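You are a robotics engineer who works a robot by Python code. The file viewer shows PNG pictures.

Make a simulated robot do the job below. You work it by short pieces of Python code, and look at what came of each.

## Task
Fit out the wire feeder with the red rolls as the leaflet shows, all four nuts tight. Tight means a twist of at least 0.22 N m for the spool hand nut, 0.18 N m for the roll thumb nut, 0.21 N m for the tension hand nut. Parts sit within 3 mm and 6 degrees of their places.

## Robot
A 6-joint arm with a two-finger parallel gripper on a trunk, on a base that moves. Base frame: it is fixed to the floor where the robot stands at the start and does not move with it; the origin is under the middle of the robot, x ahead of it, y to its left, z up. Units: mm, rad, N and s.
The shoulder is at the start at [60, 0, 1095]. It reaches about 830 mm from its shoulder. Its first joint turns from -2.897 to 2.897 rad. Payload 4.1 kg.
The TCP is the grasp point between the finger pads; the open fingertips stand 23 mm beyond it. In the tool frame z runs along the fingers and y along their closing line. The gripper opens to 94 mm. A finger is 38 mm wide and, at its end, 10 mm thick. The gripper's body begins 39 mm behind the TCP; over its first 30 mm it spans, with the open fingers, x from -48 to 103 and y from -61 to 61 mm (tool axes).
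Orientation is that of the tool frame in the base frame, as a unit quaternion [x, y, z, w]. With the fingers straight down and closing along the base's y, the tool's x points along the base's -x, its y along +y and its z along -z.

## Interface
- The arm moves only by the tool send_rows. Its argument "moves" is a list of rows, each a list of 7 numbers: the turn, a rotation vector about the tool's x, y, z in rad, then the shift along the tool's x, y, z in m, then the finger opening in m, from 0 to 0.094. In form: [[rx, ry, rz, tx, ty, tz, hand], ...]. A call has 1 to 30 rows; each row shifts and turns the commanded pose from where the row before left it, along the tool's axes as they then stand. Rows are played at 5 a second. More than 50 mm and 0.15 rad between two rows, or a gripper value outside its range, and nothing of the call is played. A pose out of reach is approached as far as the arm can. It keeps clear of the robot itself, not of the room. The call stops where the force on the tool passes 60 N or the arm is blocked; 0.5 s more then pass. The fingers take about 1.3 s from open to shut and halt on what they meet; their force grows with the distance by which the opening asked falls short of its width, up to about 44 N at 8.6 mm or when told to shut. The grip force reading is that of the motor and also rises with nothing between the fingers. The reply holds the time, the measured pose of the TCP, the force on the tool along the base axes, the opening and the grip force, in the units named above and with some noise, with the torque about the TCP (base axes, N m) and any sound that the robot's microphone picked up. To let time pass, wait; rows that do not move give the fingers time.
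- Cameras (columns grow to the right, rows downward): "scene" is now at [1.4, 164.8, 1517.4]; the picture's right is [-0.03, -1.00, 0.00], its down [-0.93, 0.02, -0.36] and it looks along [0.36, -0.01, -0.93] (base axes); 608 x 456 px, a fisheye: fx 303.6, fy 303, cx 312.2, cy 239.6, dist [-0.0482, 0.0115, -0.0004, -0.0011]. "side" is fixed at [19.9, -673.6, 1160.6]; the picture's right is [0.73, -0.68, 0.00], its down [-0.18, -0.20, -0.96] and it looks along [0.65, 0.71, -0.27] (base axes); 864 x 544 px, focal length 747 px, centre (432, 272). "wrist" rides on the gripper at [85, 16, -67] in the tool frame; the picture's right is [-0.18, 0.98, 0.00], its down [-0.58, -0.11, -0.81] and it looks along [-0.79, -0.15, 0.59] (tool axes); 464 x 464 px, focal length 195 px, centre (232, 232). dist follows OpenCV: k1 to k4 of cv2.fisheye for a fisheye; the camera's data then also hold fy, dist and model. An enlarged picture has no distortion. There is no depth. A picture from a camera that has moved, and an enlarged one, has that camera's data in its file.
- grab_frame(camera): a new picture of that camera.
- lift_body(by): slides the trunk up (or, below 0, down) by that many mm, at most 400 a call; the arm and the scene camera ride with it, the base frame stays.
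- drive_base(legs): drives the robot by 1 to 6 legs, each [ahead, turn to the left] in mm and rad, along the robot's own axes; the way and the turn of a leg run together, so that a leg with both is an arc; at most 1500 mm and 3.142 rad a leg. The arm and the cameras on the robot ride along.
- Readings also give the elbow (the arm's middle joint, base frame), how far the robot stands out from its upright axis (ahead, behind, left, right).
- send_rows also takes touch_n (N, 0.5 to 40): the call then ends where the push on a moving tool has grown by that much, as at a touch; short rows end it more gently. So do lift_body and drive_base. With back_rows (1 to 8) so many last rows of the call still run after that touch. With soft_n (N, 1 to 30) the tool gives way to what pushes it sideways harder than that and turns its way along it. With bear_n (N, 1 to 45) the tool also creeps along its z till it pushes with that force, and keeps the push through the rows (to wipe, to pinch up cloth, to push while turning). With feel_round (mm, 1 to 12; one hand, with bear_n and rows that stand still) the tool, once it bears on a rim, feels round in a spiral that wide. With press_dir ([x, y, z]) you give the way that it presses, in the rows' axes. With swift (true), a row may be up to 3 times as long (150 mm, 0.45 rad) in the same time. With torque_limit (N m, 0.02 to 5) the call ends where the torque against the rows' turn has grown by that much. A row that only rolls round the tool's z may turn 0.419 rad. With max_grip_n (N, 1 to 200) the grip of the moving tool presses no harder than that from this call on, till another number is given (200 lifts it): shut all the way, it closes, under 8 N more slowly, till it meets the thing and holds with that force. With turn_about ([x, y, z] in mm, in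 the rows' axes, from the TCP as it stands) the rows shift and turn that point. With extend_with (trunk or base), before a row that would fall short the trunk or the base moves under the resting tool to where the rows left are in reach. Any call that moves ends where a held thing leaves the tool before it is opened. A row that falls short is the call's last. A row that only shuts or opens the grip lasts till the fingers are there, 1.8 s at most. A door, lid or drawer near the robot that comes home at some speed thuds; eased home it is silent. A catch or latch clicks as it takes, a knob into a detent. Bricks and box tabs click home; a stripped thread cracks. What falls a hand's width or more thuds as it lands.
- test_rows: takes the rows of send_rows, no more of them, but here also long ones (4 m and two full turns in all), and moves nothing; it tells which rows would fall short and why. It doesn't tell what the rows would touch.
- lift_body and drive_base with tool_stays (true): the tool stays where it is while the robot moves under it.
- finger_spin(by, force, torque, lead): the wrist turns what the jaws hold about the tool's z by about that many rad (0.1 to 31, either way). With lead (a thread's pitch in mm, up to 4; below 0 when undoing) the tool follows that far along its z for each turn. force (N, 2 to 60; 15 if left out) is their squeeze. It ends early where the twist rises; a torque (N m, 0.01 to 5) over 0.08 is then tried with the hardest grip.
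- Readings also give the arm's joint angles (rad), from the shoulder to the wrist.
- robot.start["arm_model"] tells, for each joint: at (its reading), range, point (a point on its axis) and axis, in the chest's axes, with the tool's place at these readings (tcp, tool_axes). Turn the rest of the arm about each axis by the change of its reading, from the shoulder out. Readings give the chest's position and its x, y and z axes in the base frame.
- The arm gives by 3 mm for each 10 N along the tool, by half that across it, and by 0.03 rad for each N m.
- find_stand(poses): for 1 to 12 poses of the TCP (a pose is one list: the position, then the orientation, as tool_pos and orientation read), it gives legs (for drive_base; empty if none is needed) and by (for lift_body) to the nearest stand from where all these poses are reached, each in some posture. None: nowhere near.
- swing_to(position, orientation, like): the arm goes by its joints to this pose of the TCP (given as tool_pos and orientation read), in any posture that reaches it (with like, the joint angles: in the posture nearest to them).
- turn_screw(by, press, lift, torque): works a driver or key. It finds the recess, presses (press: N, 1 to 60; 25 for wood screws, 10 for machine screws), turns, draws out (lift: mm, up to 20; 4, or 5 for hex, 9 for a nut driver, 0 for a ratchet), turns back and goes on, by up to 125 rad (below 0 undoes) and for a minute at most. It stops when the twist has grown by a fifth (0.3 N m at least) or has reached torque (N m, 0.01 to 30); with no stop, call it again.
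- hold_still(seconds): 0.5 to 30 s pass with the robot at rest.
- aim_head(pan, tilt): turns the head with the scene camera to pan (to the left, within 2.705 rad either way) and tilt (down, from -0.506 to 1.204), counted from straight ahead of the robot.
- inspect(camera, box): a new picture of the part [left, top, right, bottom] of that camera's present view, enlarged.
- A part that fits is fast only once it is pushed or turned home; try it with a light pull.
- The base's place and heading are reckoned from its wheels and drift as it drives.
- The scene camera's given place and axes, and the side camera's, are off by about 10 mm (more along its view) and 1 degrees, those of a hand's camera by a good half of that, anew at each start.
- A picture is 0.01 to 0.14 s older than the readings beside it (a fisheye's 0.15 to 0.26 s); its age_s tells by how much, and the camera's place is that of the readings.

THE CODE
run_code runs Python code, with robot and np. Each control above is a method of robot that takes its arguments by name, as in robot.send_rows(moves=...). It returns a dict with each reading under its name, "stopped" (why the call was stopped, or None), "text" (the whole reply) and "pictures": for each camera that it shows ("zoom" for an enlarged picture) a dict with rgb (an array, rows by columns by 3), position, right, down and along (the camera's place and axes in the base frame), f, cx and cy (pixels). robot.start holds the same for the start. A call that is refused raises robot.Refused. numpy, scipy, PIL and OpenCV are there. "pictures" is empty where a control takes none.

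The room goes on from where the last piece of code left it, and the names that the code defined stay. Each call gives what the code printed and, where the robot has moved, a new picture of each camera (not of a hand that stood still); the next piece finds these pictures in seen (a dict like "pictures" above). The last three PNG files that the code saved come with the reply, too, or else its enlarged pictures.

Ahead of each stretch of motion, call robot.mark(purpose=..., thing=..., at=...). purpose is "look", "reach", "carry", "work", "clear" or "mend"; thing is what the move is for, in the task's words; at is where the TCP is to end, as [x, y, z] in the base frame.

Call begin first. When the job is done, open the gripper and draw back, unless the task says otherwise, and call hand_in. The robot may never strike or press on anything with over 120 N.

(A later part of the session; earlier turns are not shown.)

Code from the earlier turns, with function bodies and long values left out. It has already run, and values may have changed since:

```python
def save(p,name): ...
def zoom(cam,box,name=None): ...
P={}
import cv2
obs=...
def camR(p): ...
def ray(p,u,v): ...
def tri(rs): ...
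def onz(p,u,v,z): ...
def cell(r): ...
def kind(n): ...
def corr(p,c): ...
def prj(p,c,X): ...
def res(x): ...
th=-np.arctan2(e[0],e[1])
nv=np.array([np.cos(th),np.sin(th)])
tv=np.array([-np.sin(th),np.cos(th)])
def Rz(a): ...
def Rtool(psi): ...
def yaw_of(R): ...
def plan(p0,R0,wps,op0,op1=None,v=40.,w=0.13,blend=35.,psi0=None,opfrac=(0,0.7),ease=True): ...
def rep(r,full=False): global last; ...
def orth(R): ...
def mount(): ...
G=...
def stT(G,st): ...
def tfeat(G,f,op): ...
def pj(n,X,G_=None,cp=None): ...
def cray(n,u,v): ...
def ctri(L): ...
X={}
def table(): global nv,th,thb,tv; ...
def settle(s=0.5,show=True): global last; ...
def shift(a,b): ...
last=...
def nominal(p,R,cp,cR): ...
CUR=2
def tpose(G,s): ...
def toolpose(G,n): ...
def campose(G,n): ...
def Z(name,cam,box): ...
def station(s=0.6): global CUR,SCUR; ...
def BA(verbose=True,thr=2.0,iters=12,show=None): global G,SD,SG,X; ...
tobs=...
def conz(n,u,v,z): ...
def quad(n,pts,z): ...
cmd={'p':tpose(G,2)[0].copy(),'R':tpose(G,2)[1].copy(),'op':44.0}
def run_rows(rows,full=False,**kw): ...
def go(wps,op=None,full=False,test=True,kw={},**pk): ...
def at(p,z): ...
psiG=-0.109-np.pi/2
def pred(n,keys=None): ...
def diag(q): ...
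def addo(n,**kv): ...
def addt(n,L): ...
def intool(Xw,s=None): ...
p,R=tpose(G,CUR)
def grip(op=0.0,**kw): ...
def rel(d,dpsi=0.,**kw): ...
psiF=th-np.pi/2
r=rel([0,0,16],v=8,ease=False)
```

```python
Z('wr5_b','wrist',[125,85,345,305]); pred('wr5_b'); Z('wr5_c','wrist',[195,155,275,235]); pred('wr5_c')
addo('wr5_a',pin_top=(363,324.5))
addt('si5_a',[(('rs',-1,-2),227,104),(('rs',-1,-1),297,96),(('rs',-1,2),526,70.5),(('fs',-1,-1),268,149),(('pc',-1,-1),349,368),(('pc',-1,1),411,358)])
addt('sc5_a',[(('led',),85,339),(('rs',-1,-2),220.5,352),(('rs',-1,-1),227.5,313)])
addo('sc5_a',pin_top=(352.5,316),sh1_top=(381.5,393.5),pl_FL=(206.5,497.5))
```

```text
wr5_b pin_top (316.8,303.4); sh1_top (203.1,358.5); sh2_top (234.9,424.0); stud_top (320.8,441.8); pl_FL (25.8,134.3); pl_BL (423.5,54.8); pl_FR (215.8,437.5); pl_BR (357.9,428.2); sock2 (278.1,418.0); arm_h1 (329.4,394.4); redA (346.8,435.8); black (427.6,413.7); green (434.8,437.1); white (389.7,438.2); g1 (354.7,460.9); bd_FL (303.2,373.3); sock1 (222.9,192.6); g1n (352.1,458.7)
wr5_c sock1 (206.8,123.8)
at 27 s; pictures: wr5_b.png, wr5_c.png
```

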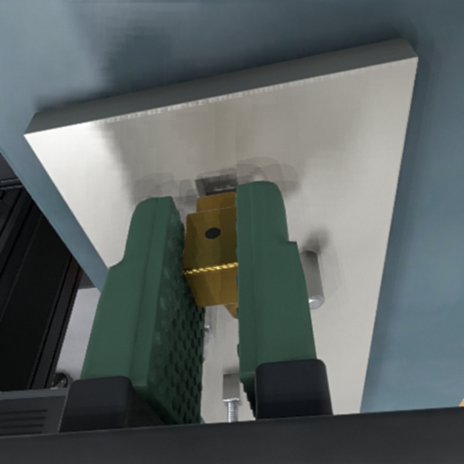

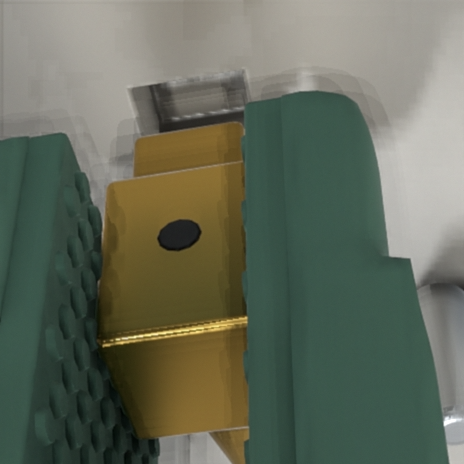

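```python
addo('wr5_b',pl_FL=(23.5,134),pl_BL=(419.5,57))
BA(show=['T5','wrist'])
def nt(p): return np.array([p@nv,p@tv,p[2]]).round(2)
def upd():
    global th,nv,tv
    e=X['pl_FL']-X['pl_FR']+X['pl_BL']-X['pl_BR']; th=-np.arctan2(e[0],e[1]); nv=np.array([np.cos(th),np.sin(th),0]); tv=np.array([-np.sin(th),np.cos(th),0])
    p,R=tpose(G,CUR); print('th %.4f'%th,'tool',p.round(2),'psi %.4f'%yaw_of(R),'zax',R[:2,2].round(4),'cmd',cmd['p'].round(2),'%.4f'%cmd['psi'])
upd(); zp=X['sock1'][2]
print('sock1',X['sock1'],intool(X['sock1']))
for uv in [(126.5,87.5),(245.5,67.5)]: print('socket corner',intool(conz('wr5_c',*uv,zp)))
def onplane_tool(n,u,v,ax,val):
    o,d=cray(n,u,v); p,R=toolpose(G,n); o=R.T@(o-p); d=R.T@d; return o+d*(val-o[ax])/d[ax]
print('block bottom corner',onplane_tool('wr5_c',106,184,1,-8),'top',onplane_tool('wr5_c',98,343,1,-8),'far top',onplane_tool('wr5_c',143,439,1,-8),'tenon',onplane_tool('wr5_c',135,139,1,-6),onplane_tool('wr5_c',243,121,1,6))
print('hole',onplane_tool('wr5_c',179.5,234.5,1,0), onplane_tool('wr4_a',197,98.5,1,0))
for z in (28.8,29.3): print(z,onplane_tool('wr5_c',106,184,2,z),onplane_tool('wr5_c',244,161,2,z))
print('nose',onplane_tool('si5_a',397,356,1,0), intool(ctri([('si5_a',397,356),('sc5_a',324,358)])[0]))
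for z in (38,39,40): print(z,'tenon side',onplane_tool('si5_a',341,414,2,z),onplane_tool('si5_a',321,404,2,z), 'wrist',onplane_tool('wr5_c',135,139,2,z),onplane_tool('wr5_c',243,121,2,z))
```

```text
it 4 rms 0.6567872489687561 198
wrist [3.0766, -2.6483, 6.9584, -0.0002, -0.0128, 0.0014] +- [0.1085, 0.2756, 0.2721, 0.0009, 0.001, 0.0008]
T5 [0.391, 0.0436, 0.3653, -0.0, 0.0011, 0.0001] +- [0.5561, 0.6115, 0.397, 0.0011, 0.001, 0.0011]
cam in tool [ 80.46  18.28 -60.75]
('spin_top', 'sc_f1') [0.1, 1.4] 2.2
('g1', 'sc_b2') [-0.8, 1.1] 2.2
('bd_FL', 'sc_b1') [2.1, -0.2] 3.3
(('led',), 'sc2_g') [-1.3, 0.6] 2.1
th -0.1210 tool [583.19 297.44 903.67] psi -1.6889 zax [0.002  0.0002] cmd [583.44 296.57 905.  ] -1.6923
sock1 [582.8208 296.5033 856.9094] [-0.9926 -0.349  46.7571]
socket corner [ 5.4031 -7.3553 46.7457]
socket corner [ 5.4097  6.1858 46.7729]
block bottom corner [ 7.3576 -8.     28.4954] top [ 5.4886 -8.      8.7095] far top [-11.2742  -8.       9.9172] tenon [ 5.1419 -6.     37.8063] [ 6.4611  6.     36.2214]
hole [ 7.9373  0.     18.922 ] [ 7.9325  0.     18.8849]
28.8 [ 7.1081 -8.0897 28.8   ] [ 7.3461  6.1929 28.8   ]
29.3 [ 6.6985 -8.237  29.3   ] [ 6.9379  6.1253 29.3   ]
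nose [-28.9751   0.      18.8175] [-29.268   -0.0228  18.6993]
38 tenon side [-5.6123 -5.2391 38.    ] [ 6.383  -5.2209 38.    ] wrist [ 4.9939 -6.0477 38.    ] [ 5.1039  5.7747 38.    ]
39 tenon side [-2.1104 -3.6888 39.    ] [ 9.9261 -3.6706 39.    ] wrist [ 4.2296 -6.2941 39.    ] [ 4.3408  5.648  39.    ]
40 tenon side [ 1.3916 -2.1385 40.    ] [13.4693 -2.1202 40.    ] wrist [ 3.4654 -6.5405 40.    ] [ 3.5777  5.5214 40.    ]
at 27 s; pictures: none, as the robot has not moved
```

```python
def tool2w(d): return tpose(G,CUR)[1]@np.array(d,float)
def down(dz,step=2.5,lat=(0,0,0),**kw):
    """straight along -Z world by dz mm (dz<0: up), rows of step mm"""
    n=max(1,int(np.ceil(abs(dz)/step))); R=cmd['R']; d=R.T@(np.array([0,0,-dz])+np.array(lat,float))/n/1000
    r=run_rows([[0,0,0,*map(float,d),cmd['op']/1000]]*n,**kw)
    cmd['p']=cmd['p']+np.array([0,0,-dz])+np.array(lat,float); return r
d=tool2w([-0.8,-0.4,0]); d[2]=0
down(5,step=2.5,lat=d)
r=down(15,step=2,touch_n=7)
station()
Z('wr6_c','wrist',[195,155,275,235]); Z('si6_a','side',[215,195,359,286])
```

```text
t 27.9 pos [582.3, 294.8, 898.3] psi -1.6896 zax [0.0043, 0.0012] F [0.0, 0.2, -0.4] T [-0.01, 0.0, -0.04] op 15.0 43.6 stopped None
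t 29.8 pos [582.7, 295.5, 885.7] psi -1.6896 zax [0.003, 0.0027] F [0.5, 2.9, 3.6] T [0.05, -0.04, 0.03] op 15.0 44.6 stopped None
time: 29.8
tool_pos: [582.7, 295.5, 885.7]
orientation: [0.748, 0.664, 0.002, 0.0]
wrist_force: [0.5, 2.9, 3.6]
ft_torque: [0.05, -0.04, 0.03]
opening: 15.0
grip_force: 44.6
joint angles: [-1.047, 0.855, 0.0, 1.197, 0.0, 1.084, 2.58]
elbow: [383.2, 47.2, 1185.6]
joints allow a turn about the tool's z of: [0.349, -5.585]
trunk travel left (down, up): [-440.0, 150.0]
robot x, y, heading: [161.8, -142.2, -0.157]
stands out: [398.0, 258.0, 615.0, 268.0]
chest position: [159.1, -142.7, 1009.2]
chest axes: [[0.9876, -0.1572, 0.0002], [0.1572, 0.9876, -0.0002], [-0.0002, 0.0002, 1.0]]
head pan, tilt: [-0.024, 1.201]
t 30.4 pos [582.7, 295.6, 885.7] psi -1.6896 zax [0.003, 0.0027] F [0.0, 2.5, 3.2] T [0.11, 0.01, 0.0] op 15.0 43.7 stopped None
station 6 [582.81 295.44 885.6 ] psi -1.6901 [0.0034 0.0026] chest [159.1, -142.6, 1009.2]
at 30 s; pictures: scene, wrist, side, wr6_c.png, si6_a.png
```

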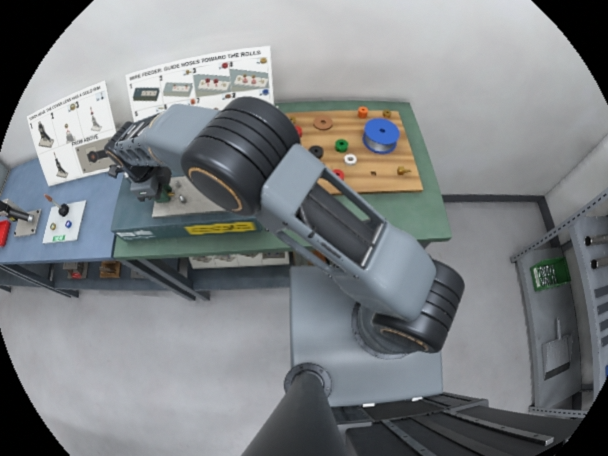

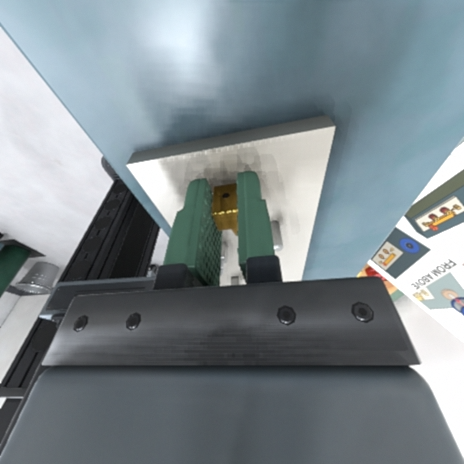

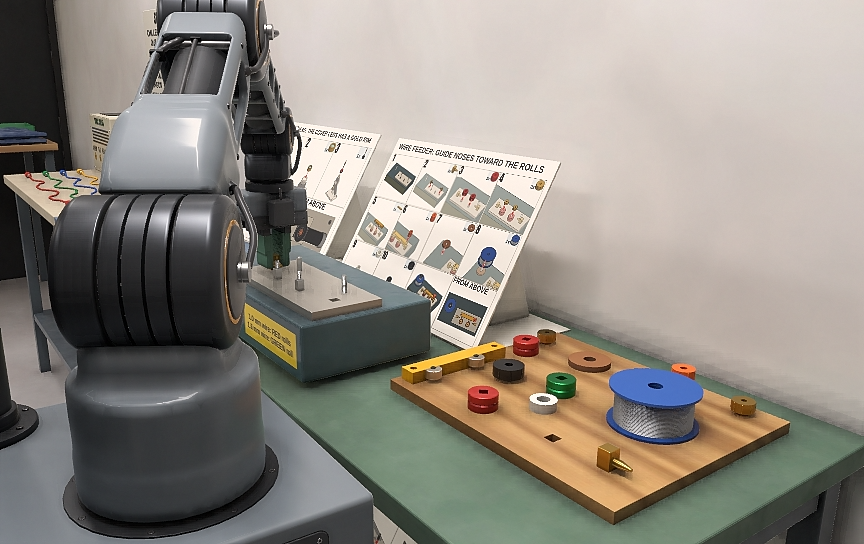

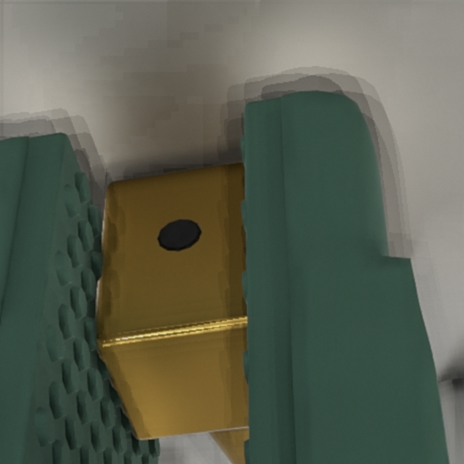

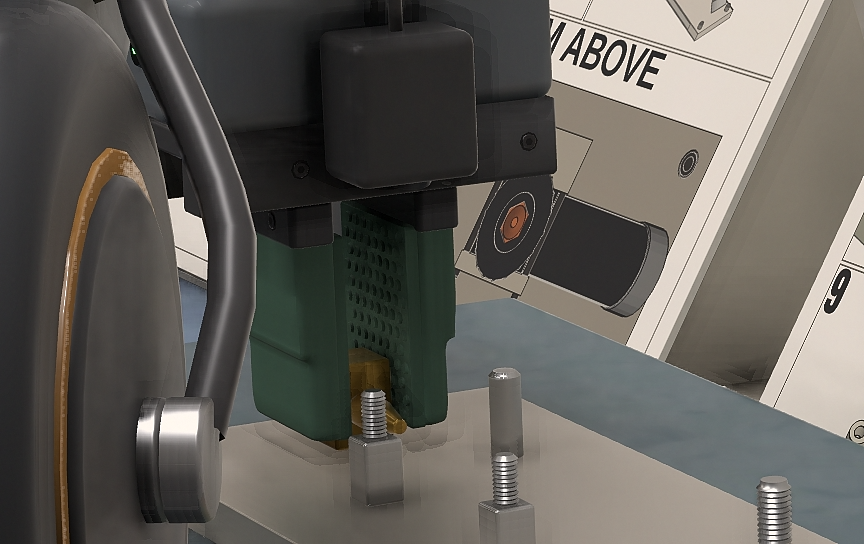

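```python
robot.mark(purpose='work',thing='first wire guide',at=list(at(X['sock1'],885.5)))
r=down(4,step=2,lat=(0.1,0.4,0)); print(r['text'].split('head pan')[-1])
r=down(-6.2,step=3); settle(0.5)
```

```text
t 30.9 pos [582.6, 295.5, 885.7] psi -1.6896 zax [0.003, 0.0027] F [-0.3, 1.9, 10.0] T [0.03, 0.02, 0.01] op 15.0 43.5 stopped None
, tilt: [-0.024, 1.201]
t 31.6 pos [582.7, 295.6, 885.7] psi -1.6896 zax [0.0015, 0.0013] F [0.0, 2.7, -0.3] T [0.08, -0.01, 0.0] op 15.0 43.8 stopped None
t 32.1 pos [582.7, 295.6, 885.7] psi -1.6896 zax [0.0015, 0.0013] F [0.0, 2.2, -1.2] T [0.1, -0.02, 0.0] op 15.0 44.0 stopped None
at 32 s; pictures: scene, wrist, side
```

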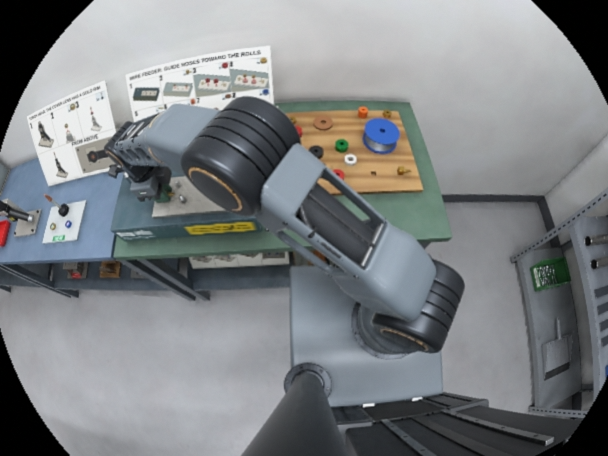

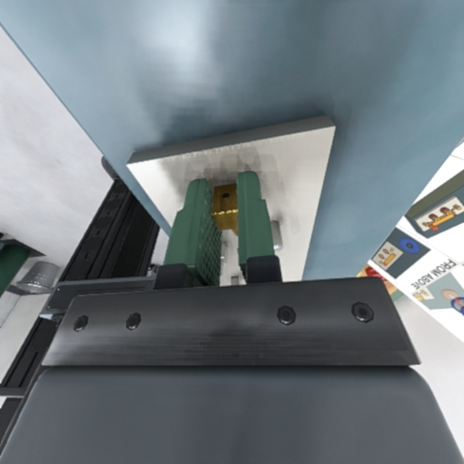

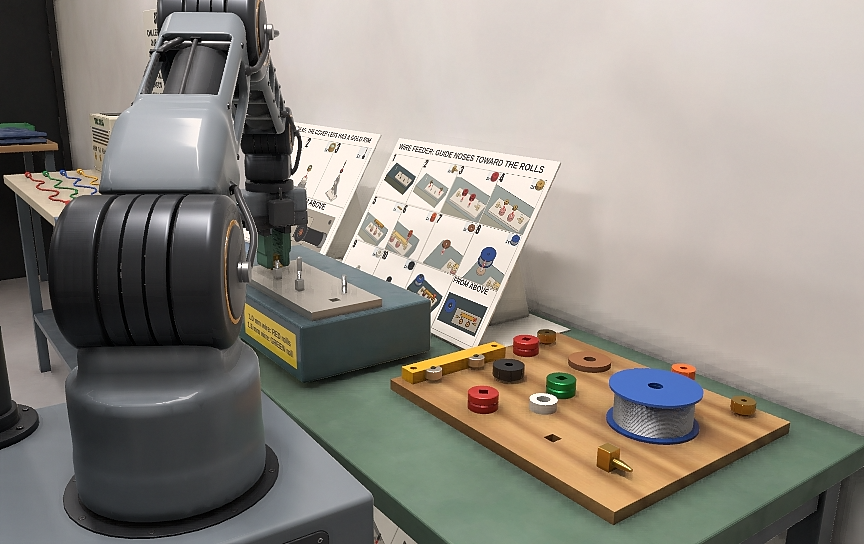

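```python
r=down(-2,step=2); settle(0.5)
Z('si6_b','side',[215,195,359,286]); 
def shiftroi(a,b,roi):
    x0,y0,x1,y1=roi
    A=np.asarray(P[a]['rgb'],np.float32).mean(2)[y0:y1,x0:x1].copy(); B=np.asarray(P[b]['rgb'],np.float32).mean(2)[y0:y1,x0:x1].copy()
    W=np.eye(2,3,dtype=np.float32); cv2.findTransformECC(A,B,W,cv2.MOTION_TRANSLATION,(3,100,1e-6),None,5); return W[:,2]
print(shiftroi('si6_a','si6_b',(280,20,560,260)))
Z('wr6_d','wrist',[195,155,275,235]); print(shiftroi('wr6_c','wr6_d',(110,200,235,420)))
```

```text
t 32.9 pos [582.7, 296.3, 887.6] psi -1.6896 zax [0.0013, -0.0015] F [1.1, -0.1, -0.4] T [0.02, -0.03, 0.0] op 15.0 44.0 stopped None
t 33.4 pos [582.8, 296.3, 887.8] psi -1.6896 zax [0.0013, -0.0015] F [-0.4, 0.6, -0.5] T [0.0, -0.01, -0.02] op 15.0 43.7 stopped None
[ 0.3925 -1.8208]
[ 0.1286 -0.0218]
at 33 s; pictures: scene, wrist, side, si6_b.png, wr6_d.png
```

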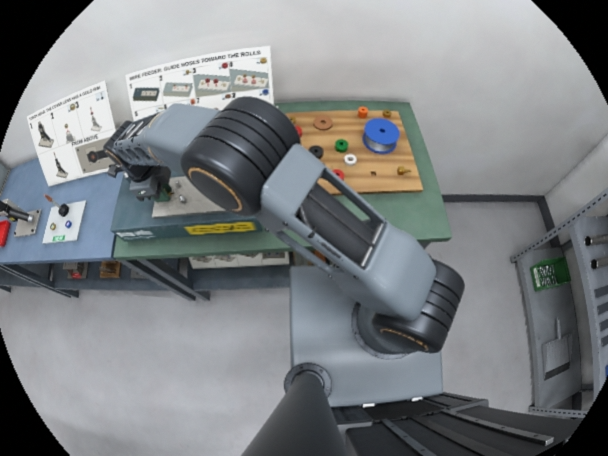

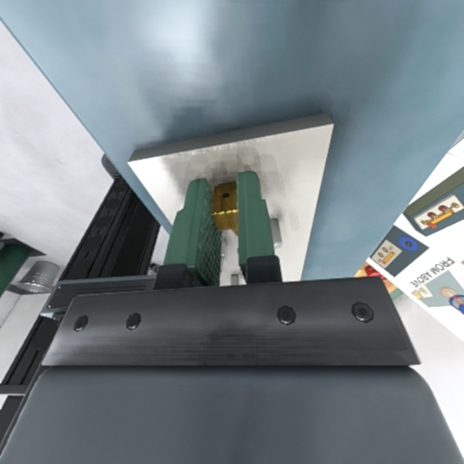

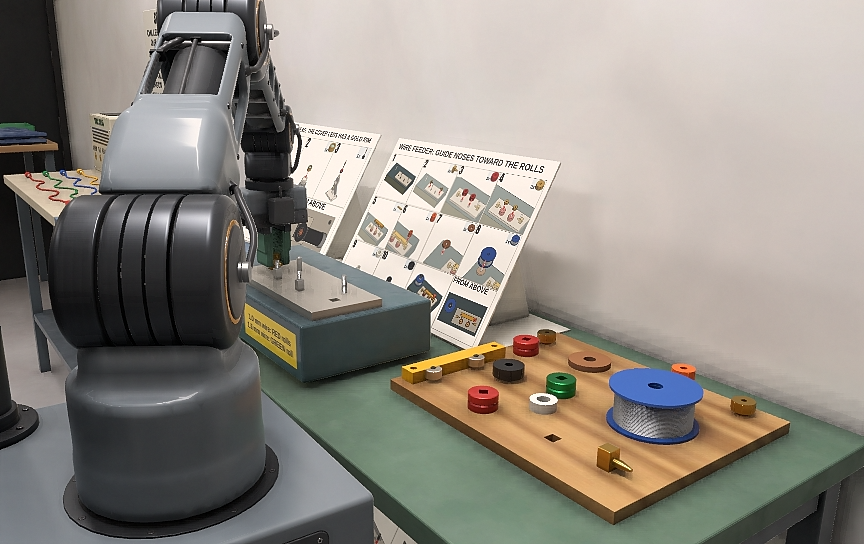

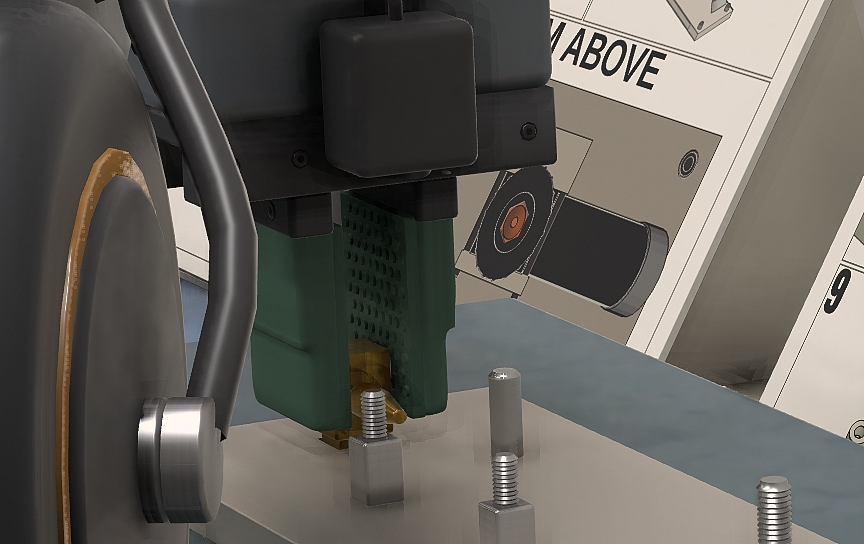

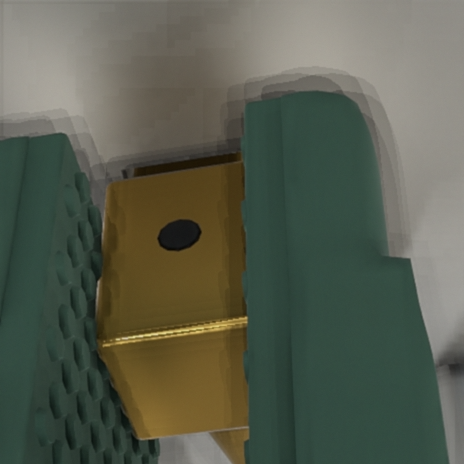

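```python
z0=last['tool_pos'][2]
r=down(17,step=3); print(r['text'].split('head pan')[-1]); settle(0.5); print(last['text'].split('head pan')[-1])
Z('wr6_e','wrist',[195,155,275,235]); print(shiftroi('wr6_c','wr6_e',(110,200,235,420)))
```

```text
t 34.7 pos [582.6, 296.9, 885.3] psi -1.6868 zax [0.006, 0.0053] F [-2.3, -2.7, 26.4] T [-0.16, 0.13, -0.01] op 15.0 43.7 stopped None
, tilt: [-0.024, 1.201]
t 35.2 pos [582.6, 296.9, 885.3] psi -1.6868 zax [0.006, 0.0053] F [-2.0, -2.2, 25.3] T [-0.13, 0.17, -0.05] op 15.0 44.3 stopped None
, tilt: [-0.024, 1.201]
[-0.026   0.0233]
at 35 s; pictures: scene, wrist, side, wr6_e.png
```

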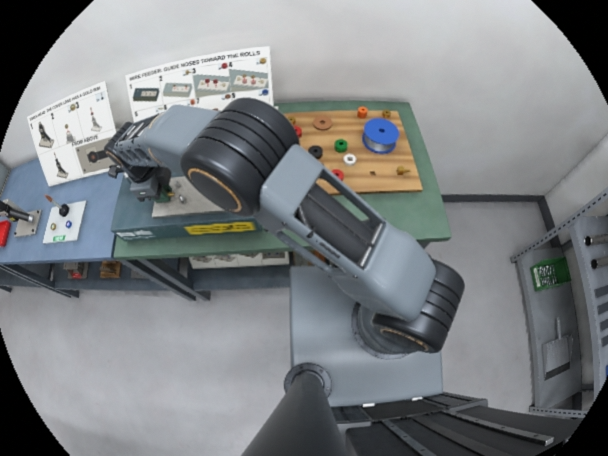

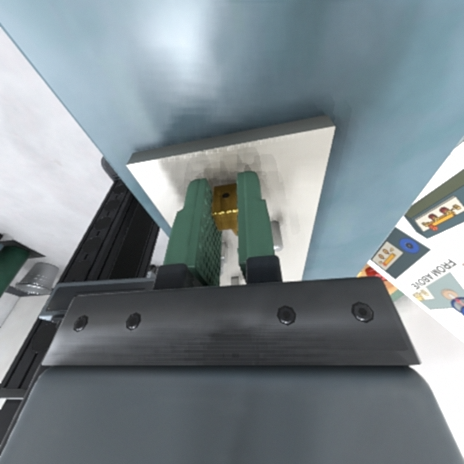

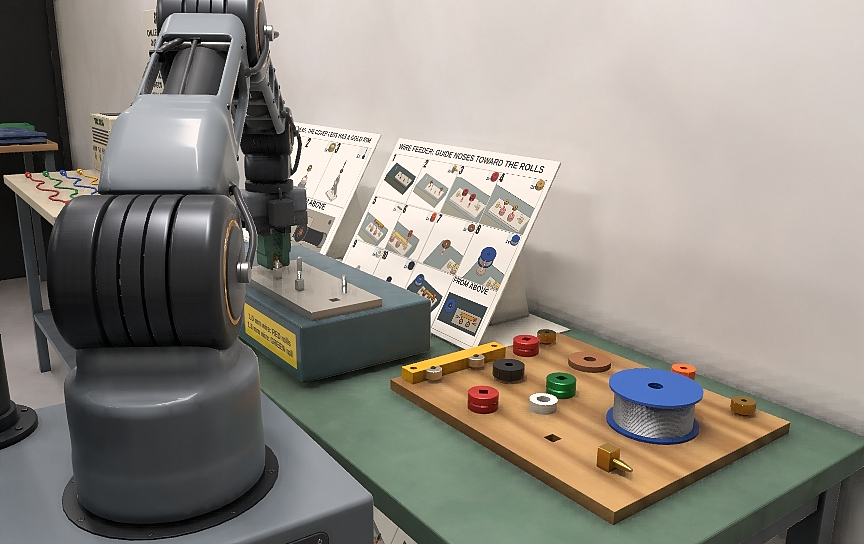

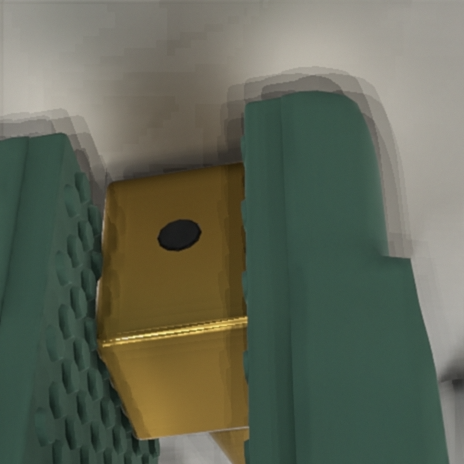

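```python
r=down(-16.5,step=5.5); settle(0.5)
Z('wr6_f','wrist',[195,155,275,235])
```

```text
t 36.2 pos [582.5, 295.9, 887.7] psi -1.6883 zax [0.0028, -0.0002] F [0.9, -0.4, 0.3] T [0.0, 0.0, -0.03] op 15.0 43.9 stopped None
t 36.7 pos [582.6, 296.0, 887.6] psi -1.6883 zax [0.0028, -0.0002] F [0.2, -0.2, -0.8] T [0.0, -0.02, 0.0] op 15.0 44.1 stopped None
at 37 s; pictures: scene, wrist, side, wr6_f.png
```

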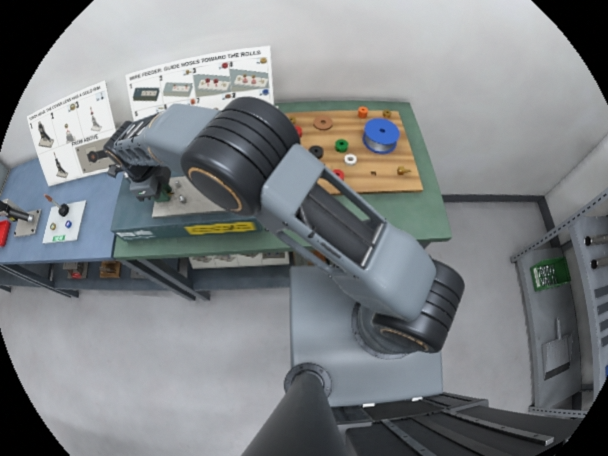

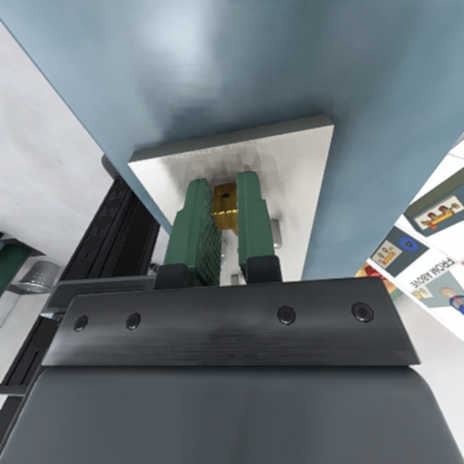

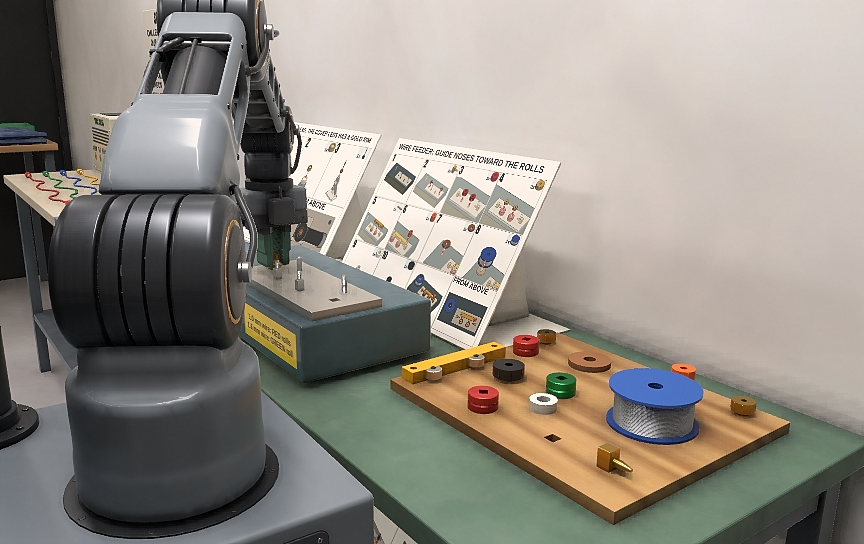

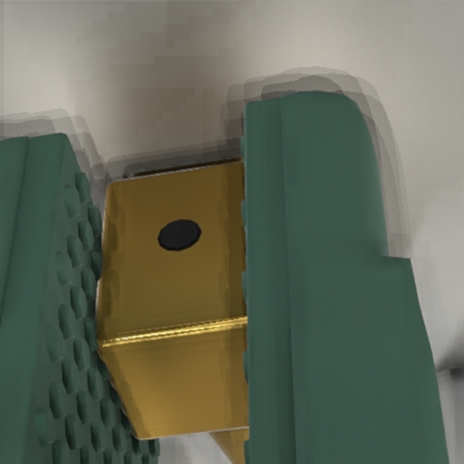

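```python
down(2.6,step=2.6)
robot.mark(purpose='clear',thing='first wire guide',at=list(at(X['sock1'],945)))
grip(30)
tb=np.array([np.sin(0.109),np.cos(0.109),0]); pg=X['g2']+5*tb
robot.mark(purpose='reach',thing='second wire guide',at=list(at(pg,803)))
go([(at(cmd['p'],950),psiF),(at(pg+[0,250,0],945),psiG),(at(pg,880),psiG),(at(pg,803),psiG)],v=42,blend=45)
station()
Z('wr7_a','wrist',[175,170,295,290]); pred('wr7_a'); print(intool(X['g2'])); Z('sc7_a','scene',[130,150,220,230]); Z('si7_a','side',[520,370,700,484]); pred('si7_a')
```

```text
t 37.1 pos [582.9, 297.3, 885.4] psi -1.6883 zax [0.0028, -0.0002] F [-0.2, -0.1, -0.3] T [-0.01, 0.06, 0.02] op 15.0 43.4 stopped None
t 37.8 pos [581.4, 295.8, 884.7] psi -1.6883 zax [0.0028, -0.0002] F [-0.3, -0.8, 0.2] T [0.02, 0.03, 0.0] op 30.0 0.0 stopped None
t 42.3 pos [591.2, -297.1, 802.7] psi -1.6812 zax [0.0012, -0.0043] F [0.6, 0.3, -0.3] T [-0.01, 0.0, 0.01] op 30.0 0.1 stopped None
t 42.9 pos [591.1, -296.8, 802.7] psi -1.6812 zax [0.0027, -0.003] F [0.1, -0.2, 0.1] T [-0.03, 0.01, 0.01] op 30.0 0.1 stopped None
station 7 [ 591.88 -297.12  802.42] psi -1.6810 [ 0.0016 -0.0033] chest [159.4, -141.8, 1009.8]
wr7_a g2 (213.0,224.4); bd_FR (31.0,316.7); g2n (242.8,269.6)
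[-5.9899 -0.4151  6.8858]
si7_a green (201.3,38.0); white (114.9,138.9); spool (649.5,75.8); g1 (164.1,236.2); g2 (427.4,371.0); g1n (257.1,334.3); g2n (535.4,480.2); ('rs', -1, -2) (394.6,211.1); ('rs', -1, -1) (455.9,187.0); ('rs', -1, 1) (597.7,131.4); ('rs', -1, 2) (653.1,109.6); ('fs', 1, -1) (280.6,204.5); ('fs', -1, -1) (356.8,241.2); ('pc', 1, -1) (281.3,414.4); ('pc', 1, 1) (382.7,370.8); ('pc', -1, -1) (420.6,489.9); ('pc', -1, 1) (522.6,442.8); ('led',) (241.7,36.2)
at 43 s; pictures: scene, wrist, side, wr7_a.png, sc7_a.png, si7_a.png
```

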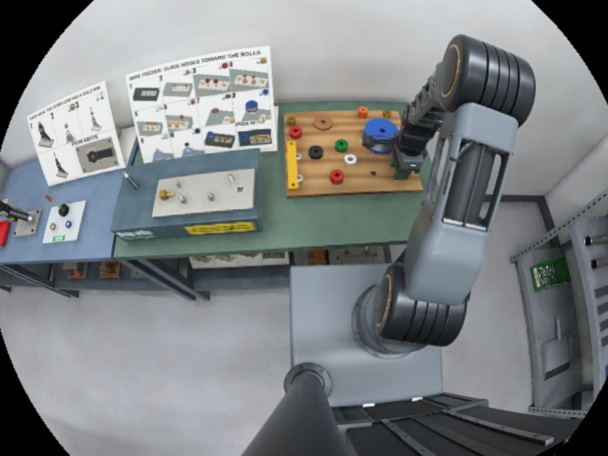

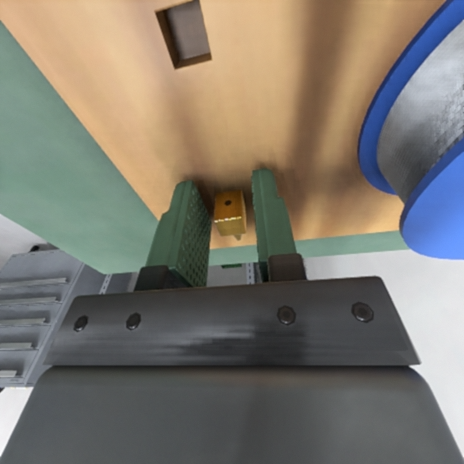

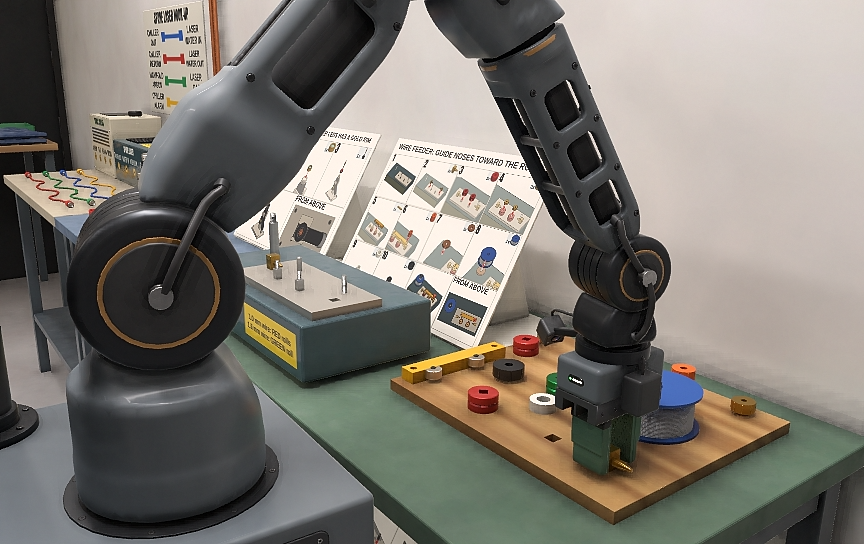

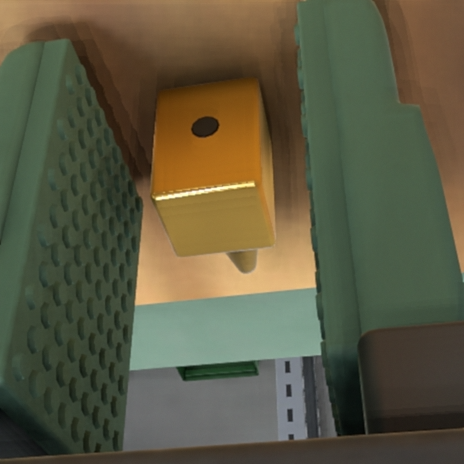

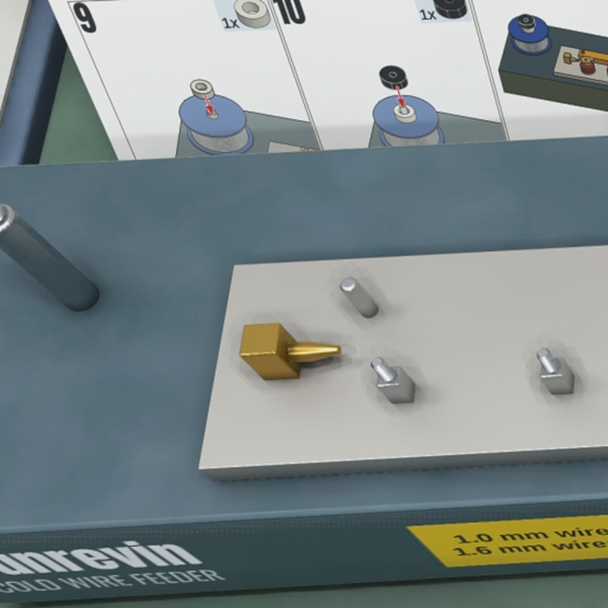

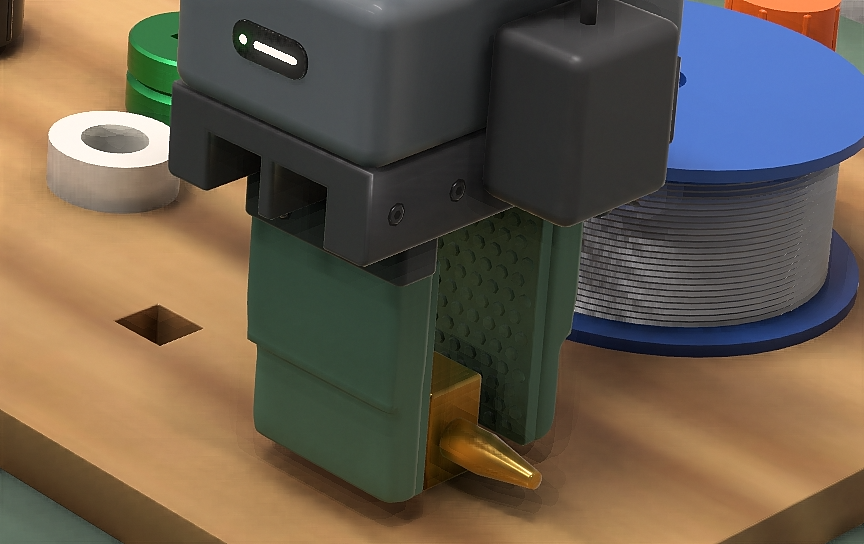

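```python
addo('wr7_a',g2=diag([(152,197),(260,182),(275,246),(176,257)]))
addt('si7_a',[(('rs',-1,-2),396.5,214),(('rs',-1,-1),458,190),(('pc',-1,1),524,445),(('led',),243,39.5)])
grip(0)
print(last['wrist_force'])
psiF2=th+np.pi/2; ps2=X['sock2']-5.7*tv
robot.mark(purpose='carry',thing='second wire guide',at=list(at(ps2,886)))
r=rel([0,0,16],v=8,ease=False)
assert not r['stopped'] and abs(r['wrist_force'][2])<6
go([(at(cmd['p'],865),psiG),(at(cmd['p']*0.6+ps2*0.4,945),psiG+1.25),(at(ps2,940),psiF2),(at(ps2,903),psiF2)],v=42,w=0.145,blend=30)
station()
Z('wr8_b','wrist',[125,85,345,305]); pred('wr8_b'); Z('wr8_c','wrist',[195,155,275,235]); pred('wr8_c'); Z('si8_a','side',[270,220,414,311]); pred('si8_a')
```

```text
t 43.6 pos [591.2, -296.8, 802.6] psi -1.6812 zax [0.0027, -0.003] F [0.8, 0.1, 0.5] T [0.03, 0.01, 0.02] op 15.0 44.0 stopped None
[0.8, 0.1, 0.5]
t 44.6 pos [591.5, -297.3, 818.4] psi -1.6812 zax [0.0027, -0.003] F [-0.3, 0.4, -0.5] T [0.0, -0.01, 0.03] op 14.9 44.2 stopped None
t 50.1 pos [559.7, 101.7, 900.7] psi 1.4491 zax [0.0002, 0.0028] F [-0.9, 0.4, -0.7] T [0.02, 0.02, -0.03] op 14.9 43.9 stopped None
t 50.7 pos [559.7, 101.9, 901.2] psi 1.4491 zax [0.0, 0.0] F [0.2, 0.2, -0.3] T [-0.01, 0.03, 0.01] op 14.9 43.9 stopped None
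station 8 [560.23 102.06 901.18] psi 1.4500 [ 0.0005 -0.0005] chest [159.4, -141.7, 1009.8]
wr8_b pin_top (233.7,439.5); sh1_top (309.6,432.7); sh2_top (303.4,372.2); stud_top (163.2,313.9); pl_FL (353.0,433.7); pl_BL (212.0,442.1); pl_FR (402.9,82.4); pl_BR (20.1,155.9); sock2 (226.9,208.4); tb_FL (382.2,401.3); spin_bot (235.9,456.2); sock1 (280.3,423.2)
wr8_c stud_top (42.7,457.3); sock2 (217.9,167.3)
si8_a pin_top (176.4,223.4); sh1_top (43.7,242.8); sh2_top (175.9,306.5); stud_top (444.0,333.1); pl_BL (167.7,236.8); pl_BR (671.5,469.2); sock2 (390.0,477.4); spin_bot (31.1,223.2); sock1 (24.0,291.3); ('rs', 1, -2) (616.6,71.0); ('rs', 1, -1) (545.4,80.9); ('rs', 1, 1) (365.7,105.9); ('rs', 1, 2) (289.1,116.6); ('fs', 1, 1) (325.9,164.4); ('fs', -1, 1) (281.1,146.3); ('pc', 1, -1) (480.1,404.1); ('pc', 1, 1) (412.7,416.6); ('pc', -1, -1) (395.3,364.4); ('pc', -1, 1) (329.0,376.2)
at 51 s; pictures: scene, wrist, side, wr8_b.png, wr8_c.png, si8_a.png
```

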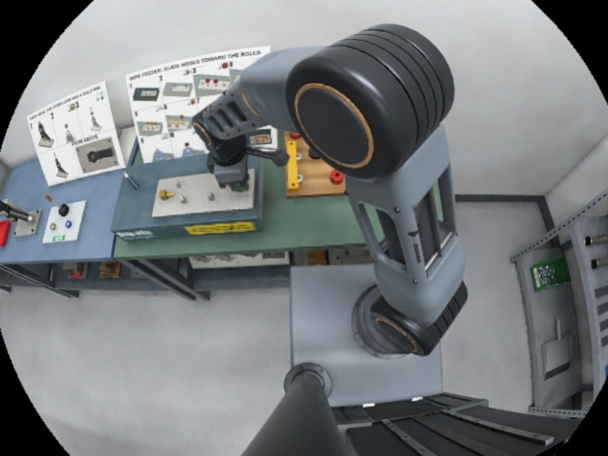

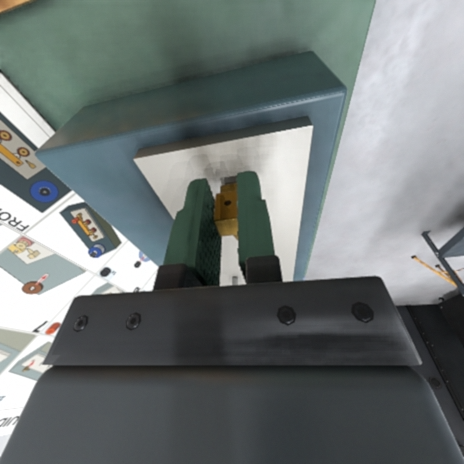

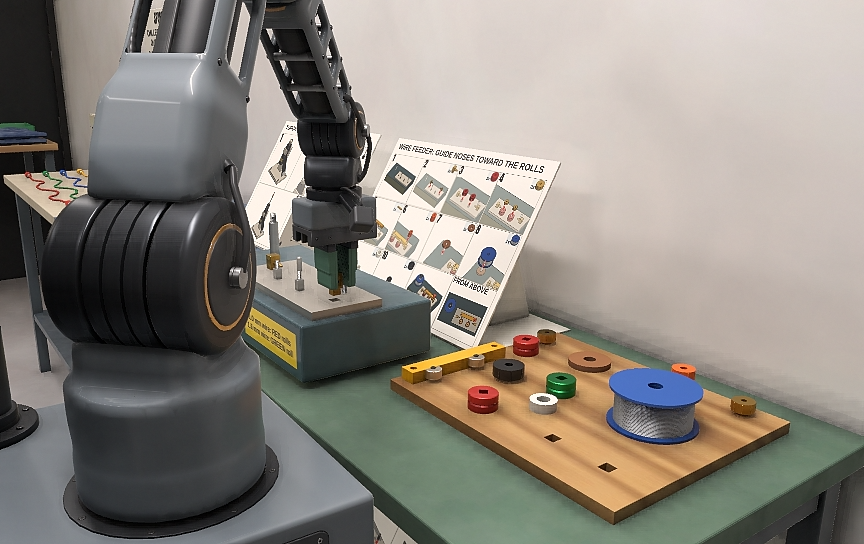

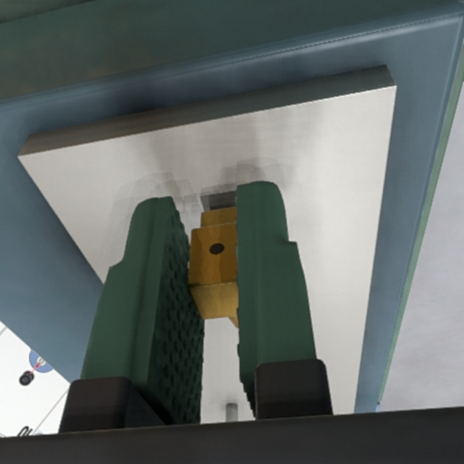

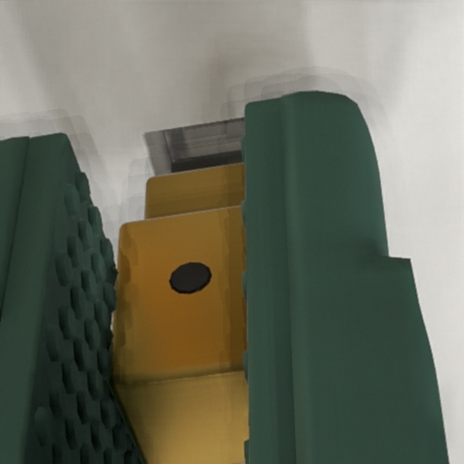

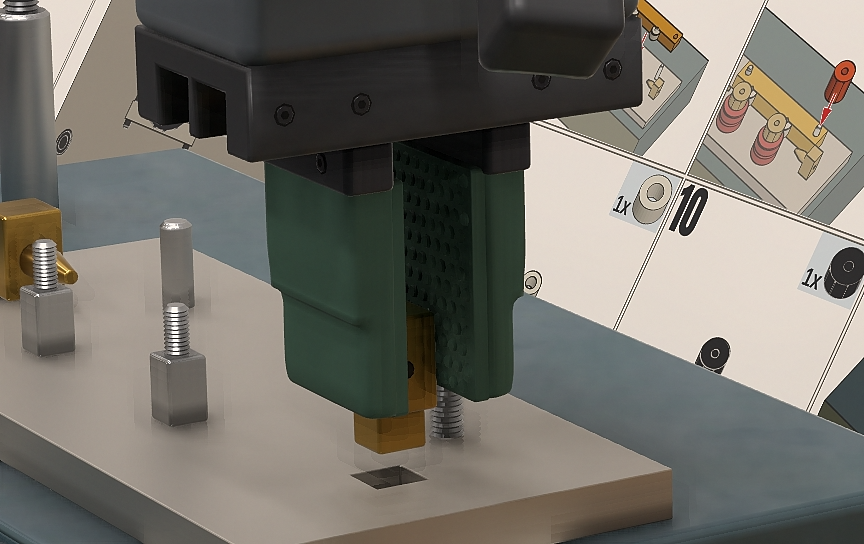

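```python
addo('wr8_b',pl_FR=(397,85),pl_BR=(18,156))
addt('si8_a',[(('rs',1,2),284.5,115),(('rs',1,1),361,104),(('rs',1,-1),541,79),(('rs',1,-2),613,69),(('fs',1,1),321,162),(('pc',1,-1),476,402),(('pc',1,1),408,414)])
BA(show=['T8','wrist']); upd(); zp=X['sock2'][2]
print('sock2',X['sock2'],intool(X['sock2']))
print('socket corner',intool(conz('wr8_c',144.5,132.5,zp)),intool(conz('wr8_c',243,117.5,zp)))
print('hole',onplane_tool('wr8_c',190,277.5,1,0),onplane_tool('wr8_c',190,277.5,2,18.0), 'side',onplane_tool('si8_a',407,369,1,0))
for z in (36.5,37,37.5): print(z,'tenon side',onplane_tool('si8_a',379,455,2,z),onplane_tool('si8_a',355,443,2,z),onplane_tool('si8_a',426,446,2,z), 'wrist',onplane_tool('wr8_c',145,178,2,z))
```

```text
it 4 rms 0.64237998496697 212
wrist [3.0704, -2.682, 6.9725, -0.0002, -0.0128, 0.0013] +- [0.1049, 0.2724, 0.2536, 0.0009, 0.001, 0.0008]
T8 [-0.8652, -0.072, 0.5688, -0.0002, -0.0003, 0.0002] +- [0.3752, 0.4081, 0.3094, 0.0011, 0.001, 0.0011]
cam in tool [ 80.47  18.28 -60.71]
('spin_top', 'sc_f1') [0.1, 1.4] 2.2
('pl_BR', 'sc_f2') [0.8, 1.1] 2.0
('g1', 'sc_b2') [-0.7, 1.1] 2.1
('g2', 'wr2_a') [1.3, 0.4] 2.1
('bd_FL', 'sc_b1') [2.1, -0.2] 3.3
(('led',), 'sc2_g') [-1.3, 0.7] 2.1
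th -0.1213 tool [559.37 101.99 901.75] psi 1.4502 zax [ 0.0008 -0.0007] cmd [559.31 102.07 903.  ] 1.4498
sock2 [560.394  107.8906 856.8056] [-6.0122 -0.2699 44.9446]
socket corner [ 0.4139 -6.4614 44.9541] [ 0.3292  4.9755 44.9436]
hole [ 3.1942  0.     17.9198] [ 3.1154 -0.0186 18.    ] side [ 3.5205  0.     17.707 ]
36.5 tenon side [ 2.0297  6.6441 36.5   ] [-8.7921  6.6567 36.5   ] [ 2.0008 -5.0606 36.5   ] wrist [ 0.8584 -5.9203 36.5   ]
37 tenon side [ 0.604   5.8732 37.    ] [-10.2364   5.8857  37.    ] [ 0.5751 -5.8517 37.    ] wrist [ 0.4489 -6.0448 37.    ]
37.5 tenon side [-0.8217  5.1022 37.5   ] [-11.6807   5.1148  37.5   ] [-0.8506 -6.6429 37.5   ] wrist [ 0.0394 -6.1692 37.5   ]
at 51 s; pictures: none, as the robot has not moved
```

```python
d=tool2w([-1.05,-0.15,0]); d[2]=0
down(5,step=2.5,lat=d)
r=down(16,step=2,touch_n=10)
settle(0.5); Z('si8_b','side',[270,220,414,311]); Z('wr8_d','wrist',[195,155,275,235])
```

```text
t 51.3 pos [558.6, 104.0, 896.5] psi 1.4491 zax [-0.0015, -0.0013] F [0.3, 0.4, -0.3] T [0.0, 0.01, -0.01] op 14.9 44.1 stopped None
t 53.7 pos [558.7, 102.9, 885.9] psi 1.4491 zax [0.0015, 0.0013] F [1.3, -0.1, 1.1] T [0.01, -0.02, 0.03] op 14.9 44.5 stopped stopped in row 8: the force on the tool changed by as much as was asked; the commanded pose now lies on the row's line, as far along as the tool got
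time: 53.7
tool_pos: [558.7, 102.9, 885.9]
orientation: [-0.663, 0.749, 0.0, 0.001]
wrist_force: [1.3, -0.1, 1.1]
ft_torque: [0.01, -0.02, 0.03]
opening: 14.9
grip_force: 44.5
joint angles: [-0.801, 0.429, 0.0, 1.941, -0.002, 0.771, -0.806]
elbow: [351.4, -52.1, 1277.0]
joints allow a turn about the tool's z of: [3.84, -2.094]
trunk travel left (down, up): [-440.0, 150.0]
robot x, y, heading: [161.8, -142.2, -0.157]
stands out: [412.0, 258.0, 361.0, 268.0]
chest position: [159.4, -141.8, 1009.7]
chest axes: [[0.9876, -0.1573, 0.0], [0.1573, 0.9876, -0.0001], [0.0, 0.0001, 1.0]]
head pan, tilt: [-0.024, 1.201]
stopped in row 8: the force on the tool changed by as much as was asked; the commanded pose now lies on the row's line, as far along as the tool got
t 54.2 pos [558.7, 102.9, 885.9] psi 1.4491 zax [0.0015, 0.0013] F [0.2, -0.4, 0.8] T [0.07, -0.02, 0.01] op 14.9 44.3 stopped None
at 54 s; pictures: scene, wrist, side, si8_b.png, wr8_d.png
```

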